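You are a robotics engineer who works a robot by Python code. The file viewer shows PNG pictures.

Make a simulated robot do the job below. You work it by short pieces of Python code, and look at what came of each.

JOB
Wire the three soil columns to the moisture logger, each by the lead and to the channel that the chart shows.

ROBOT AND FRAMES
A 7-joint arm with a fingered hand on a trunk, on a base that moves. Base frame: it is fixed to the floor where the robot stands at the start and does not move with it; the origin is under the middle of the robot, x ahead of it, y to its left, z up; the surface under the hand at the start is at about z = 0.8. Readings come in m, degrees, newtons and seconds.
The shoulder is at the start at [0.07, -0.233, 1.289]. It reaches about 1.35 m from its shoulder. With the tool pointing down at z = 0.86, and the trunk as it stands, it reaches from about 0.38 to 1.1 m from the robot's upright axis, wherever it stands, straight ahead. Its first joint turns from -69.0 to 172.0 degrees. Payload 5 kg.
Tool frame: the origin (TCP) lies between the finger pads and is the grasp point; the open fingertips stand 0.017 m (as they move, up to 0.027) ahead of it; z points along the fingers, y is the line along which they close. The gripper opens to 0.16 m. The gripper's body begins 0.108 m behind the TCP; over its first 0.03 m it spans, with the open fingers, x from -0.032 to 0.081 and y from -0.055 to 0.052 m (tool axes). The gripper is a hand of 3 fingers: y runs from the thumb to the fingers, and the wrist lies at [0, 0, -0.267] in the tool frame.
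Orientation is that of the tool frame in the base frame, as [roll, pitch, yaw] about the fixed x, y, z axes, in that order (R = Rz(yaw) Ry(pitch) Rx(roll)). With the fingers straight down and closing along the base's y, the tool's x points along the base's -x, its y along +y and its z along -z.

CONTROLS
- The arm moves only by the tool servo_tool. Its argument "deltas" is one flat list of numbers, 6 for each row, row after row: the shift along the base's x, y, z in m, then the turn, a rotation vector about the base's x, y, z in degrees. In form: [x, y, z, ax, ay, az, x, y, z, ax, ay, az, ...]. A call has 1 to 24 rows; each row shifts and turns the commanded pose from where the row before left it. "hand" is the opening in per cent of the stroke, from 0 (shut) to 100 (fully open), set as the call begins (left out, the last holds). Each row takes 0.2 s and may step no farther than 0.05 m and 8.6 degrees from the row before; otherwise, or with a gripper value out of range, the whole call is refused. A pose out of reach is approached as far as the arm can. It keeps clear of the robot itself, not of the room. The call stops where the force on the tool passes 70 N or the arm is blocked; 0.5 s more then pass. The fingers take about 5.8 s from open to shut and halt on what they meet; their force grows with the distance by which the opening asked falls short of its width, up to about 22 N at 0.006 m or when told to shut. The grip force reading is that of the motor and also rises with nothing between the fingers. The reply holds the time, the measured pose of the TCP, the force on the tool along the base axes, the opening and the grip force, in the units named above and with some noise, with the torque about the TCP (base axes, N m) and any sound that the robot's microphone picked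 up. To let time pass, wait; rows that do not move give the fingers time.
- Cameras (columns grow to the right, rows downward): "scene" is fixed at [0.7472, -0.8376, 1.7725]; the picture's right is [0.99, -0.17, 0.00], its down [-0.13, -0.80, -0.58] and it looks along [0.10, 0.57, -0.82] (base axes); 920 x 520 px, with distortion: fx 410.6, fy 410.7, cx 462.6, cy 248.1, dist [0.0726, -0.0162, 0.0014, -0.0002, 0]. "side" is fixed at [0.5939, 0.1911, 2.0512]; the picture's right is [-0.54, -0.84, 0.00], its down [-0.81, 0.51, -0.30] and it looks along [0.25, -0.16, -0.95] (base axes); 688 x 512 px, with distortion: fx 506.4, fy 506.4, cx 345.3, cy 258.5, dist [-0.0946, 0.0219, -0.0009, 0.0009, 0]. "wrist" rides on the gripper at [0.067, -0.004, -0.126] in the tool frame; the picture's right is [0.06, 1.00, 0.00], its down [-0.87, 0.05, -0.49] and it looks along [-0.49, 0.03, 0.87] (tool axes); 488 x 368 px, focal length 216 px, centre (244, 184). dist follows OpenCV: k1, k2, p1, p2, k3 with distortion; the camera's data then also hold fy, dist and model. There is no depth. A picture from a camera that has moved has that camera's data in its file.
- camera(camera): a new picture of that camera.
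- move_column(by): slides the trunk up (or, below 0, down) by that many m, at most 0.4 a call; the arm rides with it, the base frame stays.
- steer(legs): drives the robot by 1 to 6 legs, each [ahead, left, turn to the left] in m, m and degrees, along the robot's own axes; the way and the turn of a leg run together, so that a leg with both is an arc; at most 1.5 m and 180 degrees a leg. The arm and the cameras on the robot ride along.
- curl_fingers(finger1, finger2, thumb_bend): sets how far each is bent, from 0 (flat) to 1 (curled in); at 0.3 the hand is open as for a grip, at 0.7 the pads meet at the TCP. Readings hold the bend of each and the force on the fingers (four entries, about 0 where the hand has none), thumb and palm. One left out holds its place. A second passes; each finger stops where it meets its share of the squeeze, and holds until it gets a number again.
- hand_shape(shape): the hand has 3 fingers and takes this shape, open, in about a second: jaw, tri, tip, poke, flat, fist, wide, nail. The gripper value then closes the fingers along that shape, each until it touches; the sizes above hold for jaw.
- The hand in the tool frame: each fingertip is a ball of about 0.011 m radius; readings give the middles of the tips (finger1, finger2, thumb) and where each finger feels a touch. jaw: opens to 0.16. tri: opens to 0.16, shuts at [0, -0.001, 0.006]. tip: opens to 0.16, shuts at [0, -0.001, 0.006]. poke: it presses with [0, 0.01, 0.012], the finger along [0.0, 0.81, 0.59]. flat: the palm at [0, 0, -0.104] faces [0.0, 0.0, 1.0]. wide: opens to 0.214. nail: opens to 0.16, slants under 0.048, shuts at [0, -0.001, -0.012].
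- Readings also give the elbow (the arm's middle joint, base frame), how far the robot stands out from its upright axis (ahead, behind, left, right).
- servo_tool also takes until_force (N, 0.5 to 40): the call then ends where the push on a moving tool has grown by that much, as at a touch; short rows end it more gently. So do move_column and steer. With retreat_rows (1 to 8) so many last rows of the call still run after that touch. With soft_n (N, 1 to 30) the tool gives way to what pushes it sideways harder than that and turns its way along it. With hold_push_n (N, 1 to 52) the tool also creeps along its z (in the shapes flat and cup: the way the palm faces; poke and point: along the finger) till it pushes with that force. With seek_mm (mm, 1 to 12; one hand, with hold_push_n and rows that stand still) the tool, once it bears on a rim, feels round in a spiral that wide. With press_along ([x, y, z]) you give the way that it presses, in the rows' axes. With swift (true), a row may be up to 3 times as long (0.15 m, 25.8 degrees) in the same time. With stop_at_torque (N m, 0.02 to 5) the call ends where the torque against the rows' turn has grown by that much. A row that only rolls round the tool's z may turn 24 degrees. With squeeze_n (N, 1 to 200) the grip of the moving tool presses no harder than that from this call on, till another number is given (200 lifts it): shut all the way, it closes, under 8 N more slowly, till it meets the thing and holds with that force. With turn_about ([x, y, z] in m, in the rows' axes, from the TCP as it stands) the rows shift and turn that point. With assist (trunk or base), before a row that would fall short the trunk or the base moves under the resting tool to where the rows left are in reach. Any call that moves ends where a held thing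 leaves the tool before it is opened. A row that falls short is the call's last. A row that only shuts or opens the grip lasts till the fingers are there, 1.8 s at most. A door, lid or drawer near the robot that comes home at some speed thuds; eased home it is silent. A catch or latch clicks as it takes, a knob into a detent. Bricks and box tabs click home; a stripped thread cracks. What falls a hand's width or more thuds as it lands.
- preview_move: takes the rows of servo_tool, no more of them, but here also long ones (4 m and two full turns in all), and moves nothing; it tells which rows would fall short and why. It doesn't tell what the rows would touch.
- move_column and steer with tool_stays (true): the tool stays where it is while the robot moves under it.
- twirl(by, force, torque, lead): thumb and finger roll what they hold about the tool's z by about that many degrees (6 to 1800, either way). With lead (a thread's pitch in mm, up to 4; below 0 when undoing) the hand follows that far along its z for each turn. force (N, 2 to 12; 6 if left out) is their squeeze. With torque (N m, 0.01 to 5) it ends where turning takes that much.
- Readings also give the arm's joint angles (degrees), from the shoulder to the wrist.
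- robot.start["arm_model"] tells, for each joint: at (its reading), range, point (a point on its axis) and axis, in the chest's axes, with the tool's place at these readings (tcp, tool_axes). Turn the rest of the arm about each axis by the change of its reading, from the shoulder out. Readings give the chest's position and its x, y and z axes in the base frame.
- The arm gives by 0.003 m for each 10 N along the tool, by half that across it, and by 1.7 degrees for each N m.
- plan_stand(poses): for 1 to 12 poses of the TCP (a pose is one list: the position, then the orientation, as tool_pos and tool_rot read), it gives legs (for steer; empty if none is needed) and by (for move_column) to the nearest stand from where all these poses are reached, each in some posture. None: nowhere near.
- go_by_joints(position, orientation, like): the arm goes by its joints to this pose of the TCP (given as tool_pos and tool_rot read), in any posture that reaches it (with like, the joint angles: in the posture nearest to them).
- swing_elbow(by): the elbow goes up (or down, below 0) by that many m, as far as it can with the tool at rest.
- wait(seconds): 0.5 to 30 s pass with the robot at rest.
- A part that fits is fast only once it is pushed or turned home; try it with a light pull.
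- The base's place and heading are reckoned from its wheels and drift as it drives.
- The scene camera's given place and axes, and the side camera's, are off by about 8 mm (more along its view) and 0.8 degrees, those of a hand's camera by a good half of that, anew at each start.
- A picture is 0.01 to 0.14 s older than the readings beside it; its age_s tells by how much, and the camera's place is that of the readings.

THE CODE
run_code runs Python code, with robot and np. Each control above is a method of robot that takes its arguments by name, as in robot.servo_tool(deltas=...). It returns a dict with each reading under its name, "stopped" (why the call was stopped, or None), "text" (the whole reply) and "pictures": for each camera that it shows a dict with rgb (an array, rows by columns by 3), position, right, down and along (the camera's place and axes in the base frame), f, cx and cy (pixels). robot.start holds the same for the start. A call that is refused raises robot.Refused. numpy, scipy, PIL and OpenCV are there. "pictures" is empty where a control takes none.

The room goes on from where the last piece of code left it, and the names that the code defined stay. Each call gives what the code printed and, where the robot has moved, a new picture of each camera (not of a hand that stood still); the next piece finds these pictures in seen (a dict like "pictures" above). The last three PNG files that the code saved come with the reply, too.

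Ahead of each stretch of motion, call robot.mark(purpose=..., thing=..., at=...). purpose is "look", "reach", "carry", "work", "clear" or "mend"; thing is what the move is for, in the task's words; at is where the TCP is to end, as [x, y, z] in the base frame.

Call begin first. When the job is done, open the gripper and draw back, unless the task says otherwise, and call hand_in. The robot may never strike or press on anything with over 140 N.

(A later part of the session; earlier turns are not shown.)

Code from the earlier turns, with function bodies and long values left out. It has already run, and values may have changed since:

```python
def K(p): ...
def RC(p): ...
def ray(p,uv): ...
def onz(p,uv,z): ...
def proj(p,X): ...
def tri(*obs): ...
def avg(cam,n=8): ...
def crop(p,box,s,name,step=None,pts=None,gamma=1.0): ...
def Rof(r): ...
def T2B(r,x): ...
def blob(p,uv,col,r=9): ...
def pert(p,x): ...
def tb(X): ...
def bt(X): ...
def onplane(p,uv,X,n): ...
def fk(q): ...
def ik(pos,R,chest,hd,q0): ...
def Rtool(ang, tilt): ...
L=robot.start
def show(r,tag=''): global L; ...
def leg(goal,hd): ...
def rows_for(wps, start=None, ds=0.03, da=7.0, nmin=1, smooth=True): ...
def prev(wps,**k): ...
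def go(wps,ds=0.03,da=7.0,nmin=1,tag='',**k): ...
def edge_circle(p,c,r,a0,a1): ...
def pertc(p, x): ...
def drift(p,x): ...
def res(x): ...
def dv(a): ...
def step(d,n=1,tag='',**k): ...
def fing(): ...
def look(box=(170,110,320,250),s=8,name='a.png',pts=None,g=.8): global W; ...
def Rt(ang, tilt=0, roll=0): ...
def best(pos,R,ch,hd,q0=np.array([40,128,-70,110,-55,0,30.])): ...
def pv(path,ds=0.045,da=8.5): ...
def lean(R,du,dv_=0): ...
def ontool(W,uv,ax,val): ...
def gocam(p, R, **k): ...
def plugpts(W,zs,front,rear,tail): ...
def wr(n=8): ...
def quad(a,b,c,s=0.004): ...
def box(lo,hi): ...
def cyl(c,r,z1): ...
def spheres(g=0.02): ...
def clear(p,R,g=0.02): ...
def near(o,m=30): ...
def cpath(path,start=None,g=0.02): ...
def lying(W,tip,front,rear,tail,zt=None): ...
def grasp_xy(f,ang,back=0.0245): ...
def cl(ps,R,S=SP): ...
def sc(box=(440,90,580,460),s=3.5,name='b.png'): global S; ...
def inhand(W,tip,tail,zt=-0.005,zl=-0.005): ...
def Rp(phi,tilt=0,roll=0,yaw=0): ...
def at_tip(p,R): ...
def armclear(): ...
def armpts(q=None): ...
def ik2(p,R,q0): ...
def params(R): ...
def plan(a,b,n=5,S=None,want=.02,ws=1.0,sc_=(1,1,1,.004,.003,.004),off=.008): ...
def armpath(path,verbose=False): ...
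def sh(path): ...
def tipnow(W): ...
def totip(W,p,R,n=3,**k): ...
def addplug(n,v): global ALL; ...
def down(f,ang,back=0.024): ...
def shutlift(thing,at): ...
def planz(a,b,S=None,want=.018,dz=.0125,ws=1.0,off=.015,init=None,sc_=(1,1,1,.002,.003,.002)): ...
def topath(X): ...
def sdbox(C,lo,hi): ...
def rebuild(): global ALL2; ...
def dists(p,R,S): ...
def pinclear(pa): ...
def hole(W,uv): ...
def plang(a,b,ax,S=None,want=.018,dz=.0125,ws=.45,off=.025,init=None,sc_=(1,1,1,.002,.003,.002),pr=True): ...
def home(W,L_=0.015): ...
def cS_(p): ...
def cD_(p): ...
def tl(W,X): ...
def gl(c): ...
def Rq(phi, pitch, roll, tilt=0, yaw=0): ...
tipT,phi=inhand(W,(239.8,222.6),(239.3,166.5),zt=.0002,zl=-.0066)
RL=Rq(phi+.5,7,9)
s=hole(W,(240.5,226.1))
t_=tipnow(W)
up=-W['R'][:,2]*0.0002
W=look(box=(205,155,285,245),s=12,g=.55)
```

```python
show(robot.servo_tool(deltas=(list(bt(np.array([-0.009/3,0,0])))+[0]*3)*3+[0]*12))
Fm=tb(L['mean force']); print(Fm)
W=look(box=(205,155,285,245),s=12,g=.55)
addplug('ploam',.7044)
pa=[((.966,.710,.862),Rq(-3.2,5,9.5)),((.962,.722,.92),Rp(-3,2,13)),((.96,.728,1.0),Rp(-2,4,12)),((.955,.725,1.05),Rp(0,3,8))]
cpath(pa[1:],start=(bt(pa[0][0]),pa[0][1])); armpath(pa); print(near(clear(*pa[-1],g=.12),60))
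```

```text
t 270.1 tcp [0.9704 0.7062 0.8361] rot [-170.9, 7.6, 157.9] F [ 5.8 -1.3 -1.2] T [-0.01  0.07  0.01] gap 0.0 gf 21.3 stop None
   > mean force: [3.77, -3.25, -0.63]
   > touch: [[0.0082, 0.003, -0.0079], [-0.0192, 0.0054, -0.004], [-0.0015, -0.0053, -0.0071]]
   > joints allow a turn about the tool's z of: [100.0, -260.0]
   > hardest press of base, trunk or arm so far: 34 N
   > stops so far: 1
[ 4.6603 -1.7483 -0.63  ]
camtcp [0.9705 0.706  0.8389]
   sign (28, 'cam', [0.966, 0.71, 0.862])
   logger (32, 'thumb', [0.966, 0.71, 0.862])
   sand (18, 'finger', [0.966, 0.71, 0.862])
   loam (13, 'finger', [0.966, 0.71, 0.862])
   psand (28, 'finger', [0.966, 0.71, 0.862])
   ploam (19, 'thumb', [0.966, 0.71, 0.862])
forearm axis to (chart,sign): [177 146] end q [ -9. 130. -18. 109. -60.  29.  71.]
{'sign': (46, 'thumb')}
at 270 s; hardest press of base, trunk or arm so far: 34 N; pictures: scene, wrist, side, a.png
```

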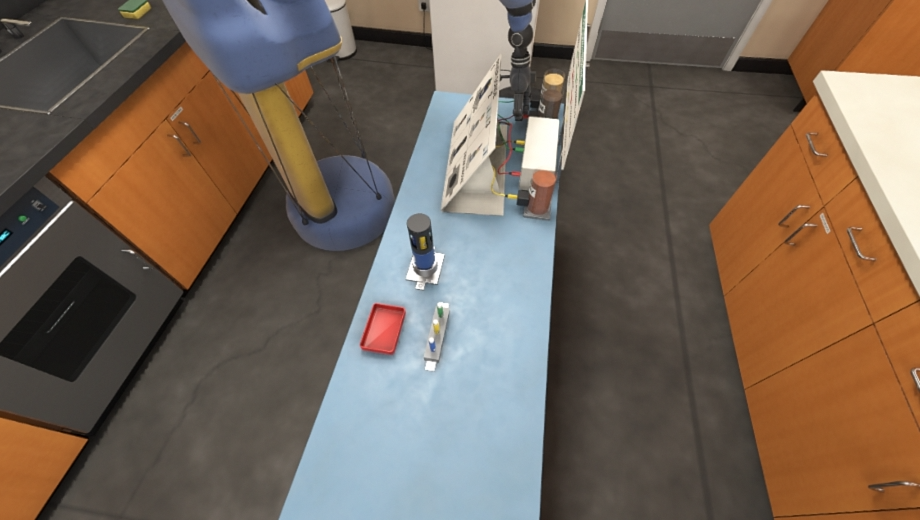

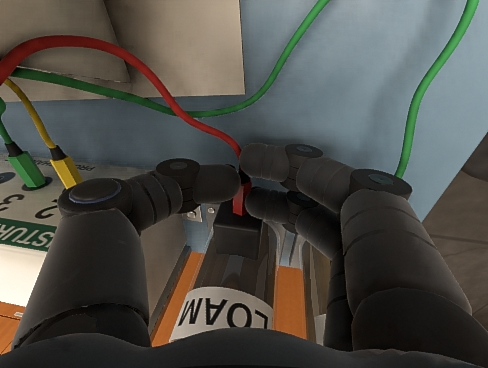

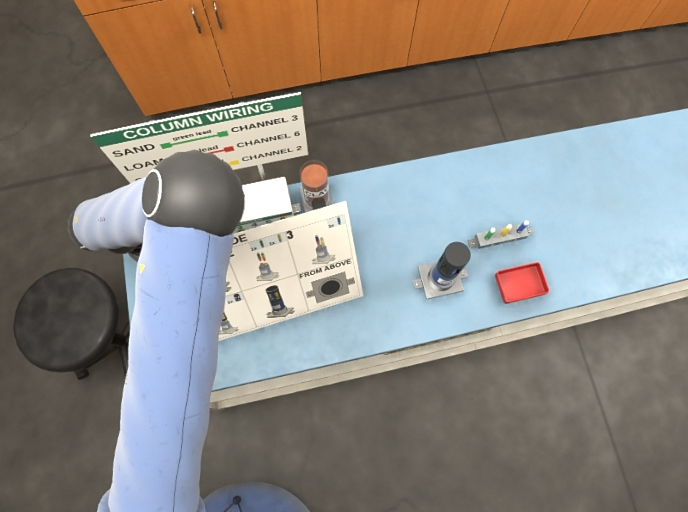

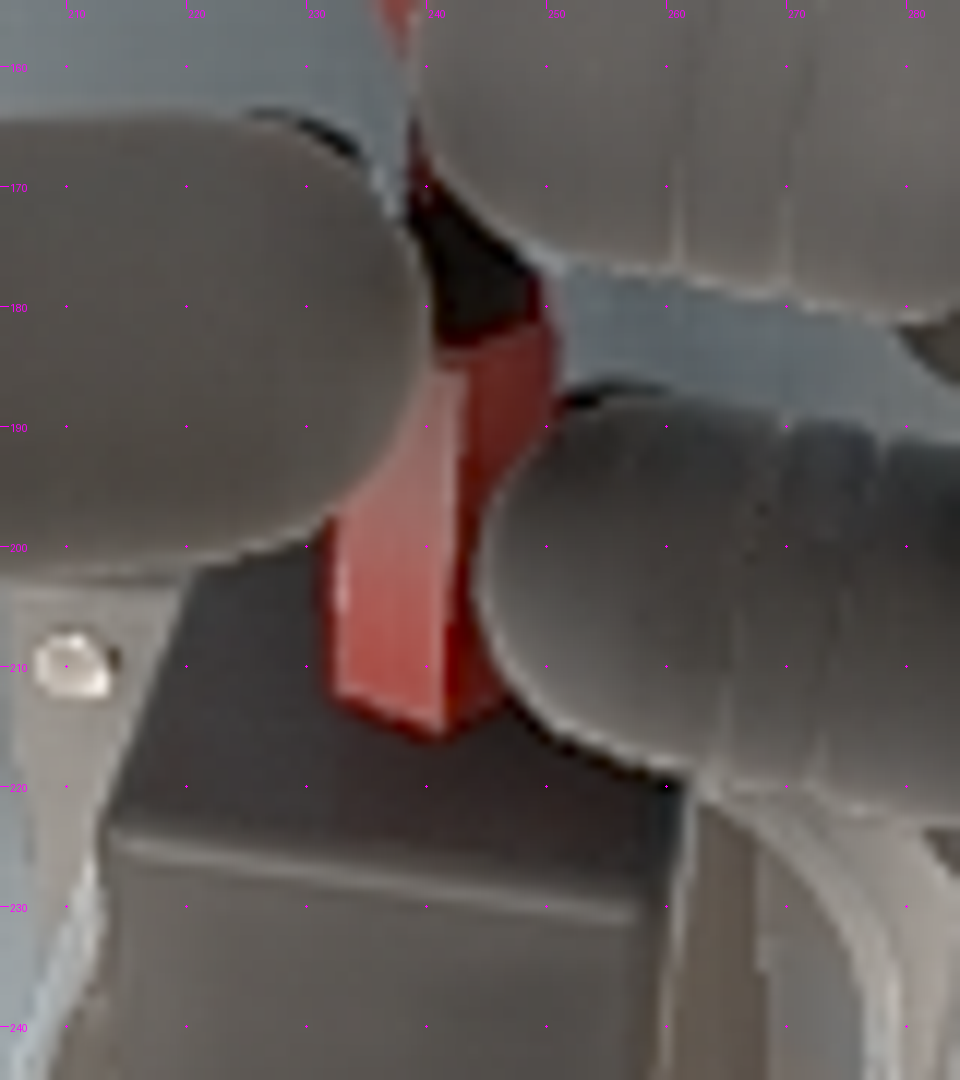

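```python
END=(.93,.745,1.15)
robot.mark(purpose='clear',thing='red lead plug in the loam column',at=bt(END).tolist())
show(robot.servo_tool(deltas=list(bt(np.array([0.0006,0,0])))+[0]*3,hand=14)); fing()
go(pa[:2]+[((.96,.727,.975),Rp(-2,3,12))],ds=.014,da=4); fing()
W=look(box=(0,40,488,260),s=2.6,g=.6); Wend1=W
S=sc(box=(460,70,570,225),s=7)
```

```text
t 272.1 tcp [0.9683 0.7057 0.8366] rot [-170.9, 7.5, 157.8] F [-0.8  0.2 -0.5] T [0.   0.   0.01] gap 0.0221 gf 0.1 stop None
   > joints allow a turn about the tool's z of: [100.0, -260.0]
   > hardest press of base, trunk or arm so far: 34 N
   > stops so far: 1
tips [[0.0148, 0.0222, -0.0118], [-0.0157, 0.0223, -0.0118], [-0.0001, -0.024, -0.0129]] ff [0.1, 0.0, 0.0, 0.0, 0.0, 0.0] j [-23.1, 119.1, -16.9, 112.2, -49.6, 1.3, 80.6]
 t 275.0 tcp [0.9596 0.7272 0.9745] rot [-167.7, -2.3, 157.6] F [ 0.9 -0.1  0.3] T [0.03 0.01 0.02] gap 0.0221 gf 0.0 stop None
   > joints allow a turn about the tool's z of: [100.0, -250.0]
   > hardest press of base, trunk or arm so far: 34 N
   > stops so far: 1
tips [[0.0148, 0.0222, -0.0118], [-0.0157, 0.0223, -0.0118], [-0.0001, -0.024, -0.0129]] ff [0.0, 0.0, 0.0, 0.0, 0.0, 0.0] j [-17.9, 128.3, -14.1, 108.9, -58.8, 23.4, 76.9]
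camtcp [0.9612 0.7265 0.9772]
at 275 s; hardest press of base, trunk or arm so far: 34 N; pictures: scene, wrist, side, a.png, b.png
```

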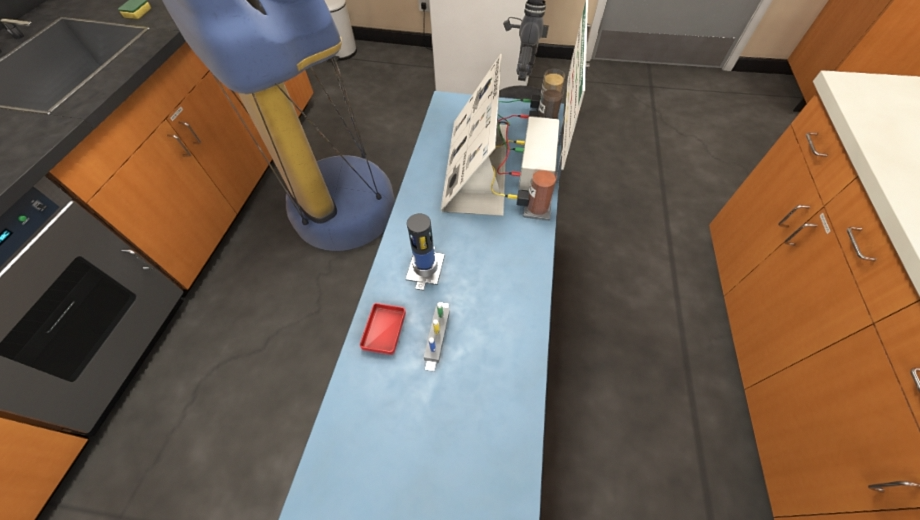

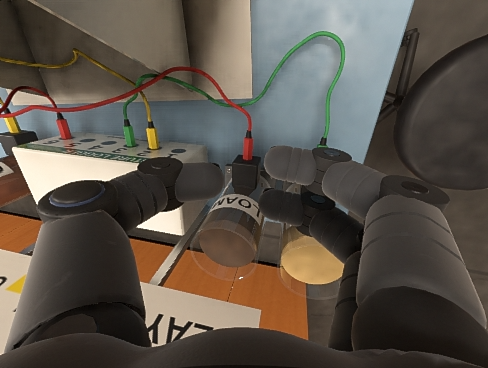

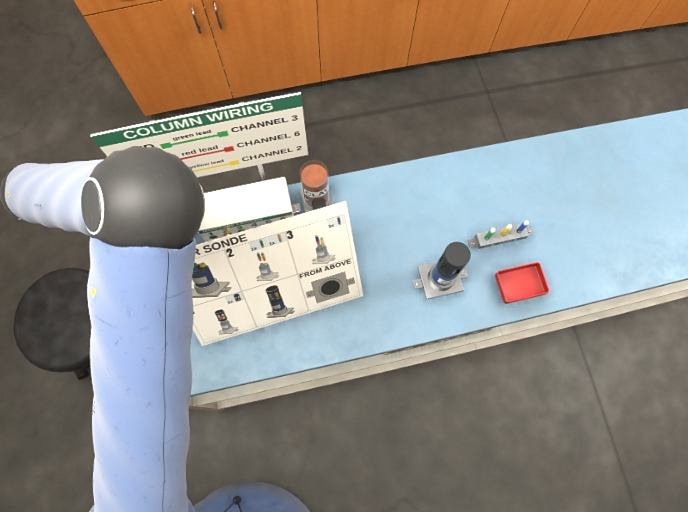

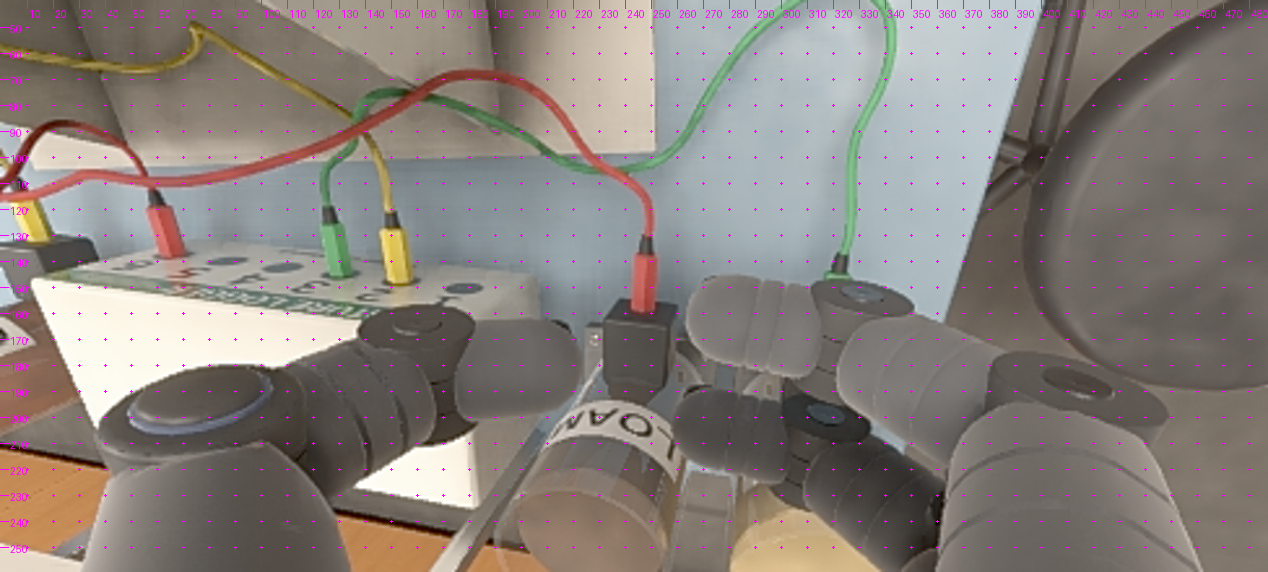

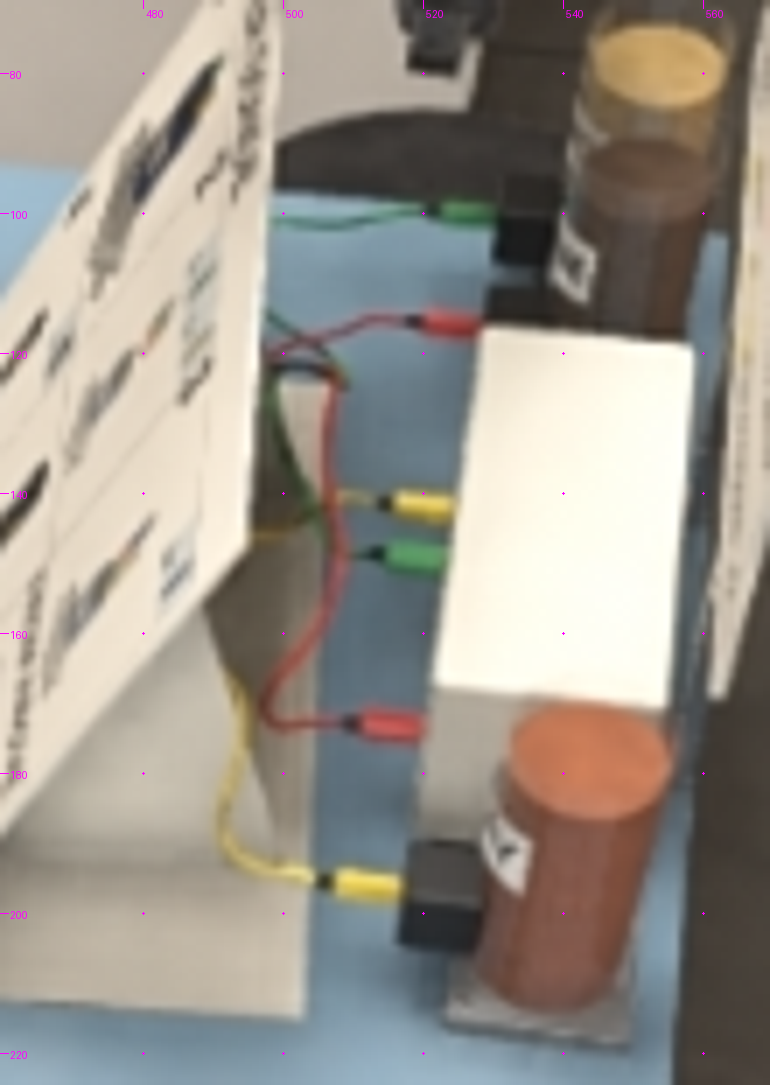

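```python
pa=[((.955,.735,1.07),Rp(-1,2,9)),(END,Rp(0,0,5))]
cpath(pa,g=.1); print(near(clear(*pa[-1],g=.16),120)); armpath(pa)
if pv(pa):
    go(pa,ds=.012,da=4,hand=70); fing()
S=cS_(avg('scene',6)); D=cD_(avg('side',6)); W=wr(4)
from PIL import Image
a0=np.asarray(robot.start['pictures']['scene']['rgb'])[0:400,340:620]; a1=np.asarray(S['rgb'])[0:400,340:620]
Image.fromarray(np.hstack([a0,a1]).astype('uint8')).resize((1400,1000),Image.BICUBIC).save('a.png')
crop(robot.start['pictures']['side'],(80,80,370,270),4,'b.png')
crop(W,(0,0,400,220),3,'c.png',gamma=.7)
```

```text
{'sign': (99, 'thumb')}
forearm axis to (chart,sign): [206 284] end q [  0. 135. -17. 112. -63.  34.  72.]
every row is in reach
 t 279.3 tcp [0.9301 0.7445 1.1503] rot [-175.1, -0.3, 159.9] F [-0.1  0.2 -0.2] T [ 0.01  0.01 -0.02] gap 0.1091 gf 0.0 stop None
   > joints allow a turn about the tool's z of: [100.0, -250.0]
   > hardest press of base, trunk or arm so far: 34 N
   > stops so far: 1
tips [[0.0156, 0.0662, 0.007], [-0.015, 0.0668, 0.0063], [-0.0006, -0.0682, 0.0047]] ff [0.0, 0.1, 0.1, 0.1, 0.0, 0.0] j [1.7, 132.7, -14.6, 111.9, -66.9, 33.3, 71.7]
at 279 s; hardest press of base, trunk or arm so far: 34 N; pictures: scene, wrist, side, a.png, b.png, c.png
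```

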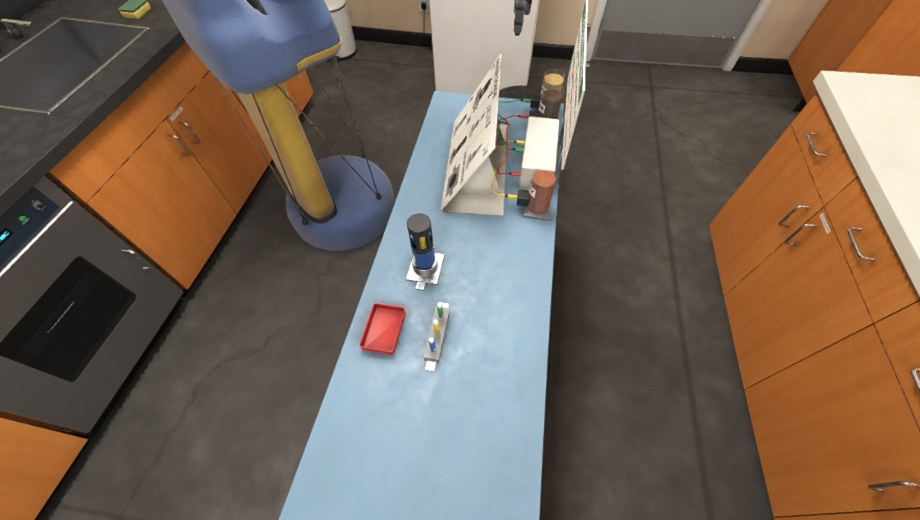

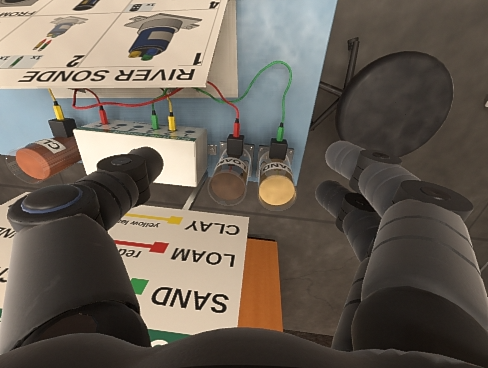

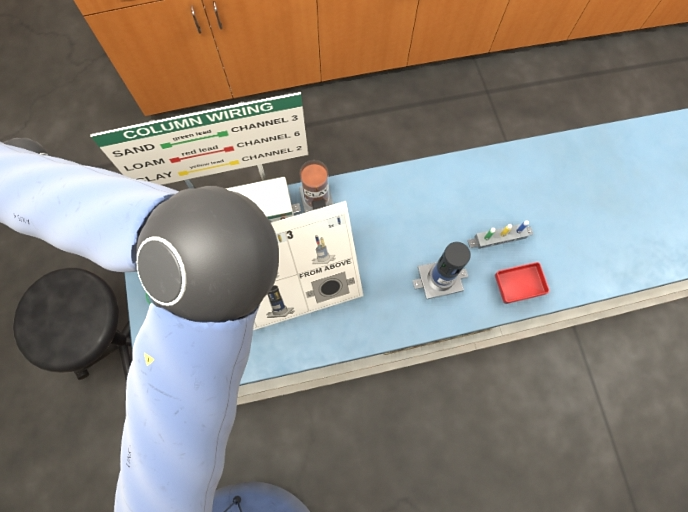

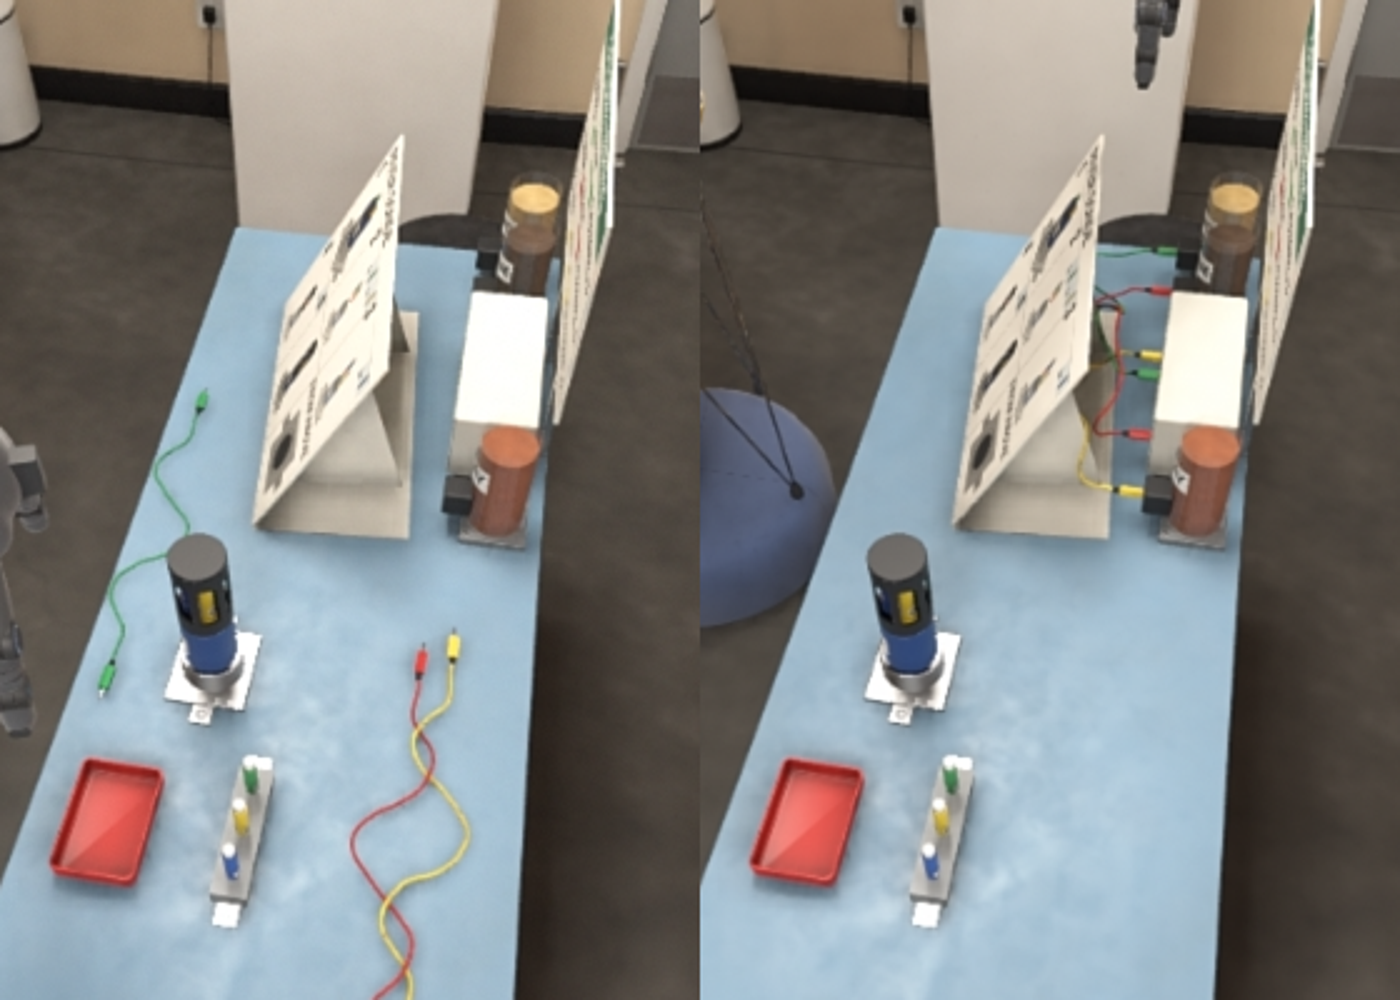

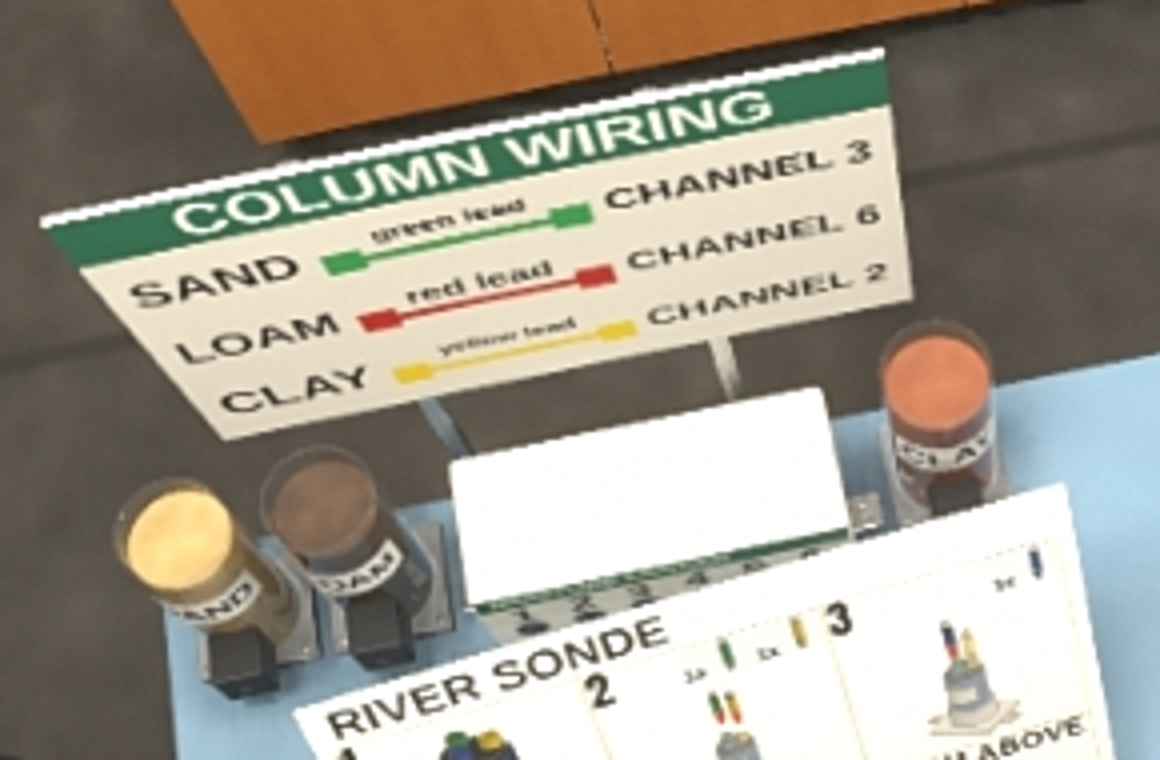

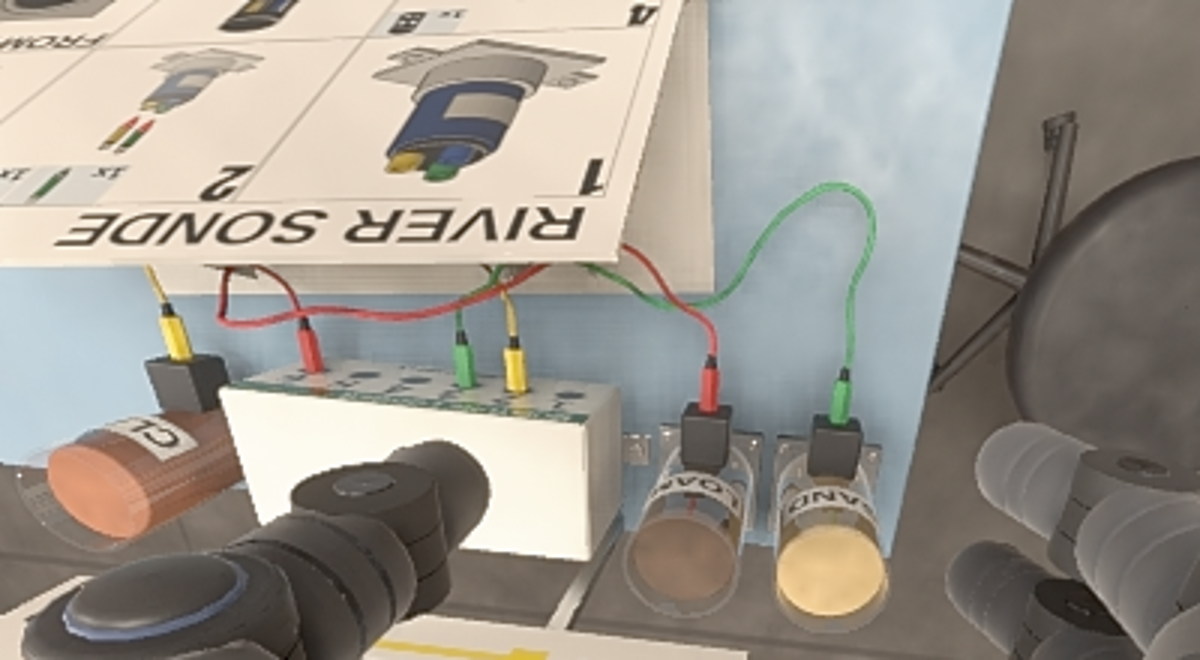

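Request:
hand_in()

```text
Handed in.
```

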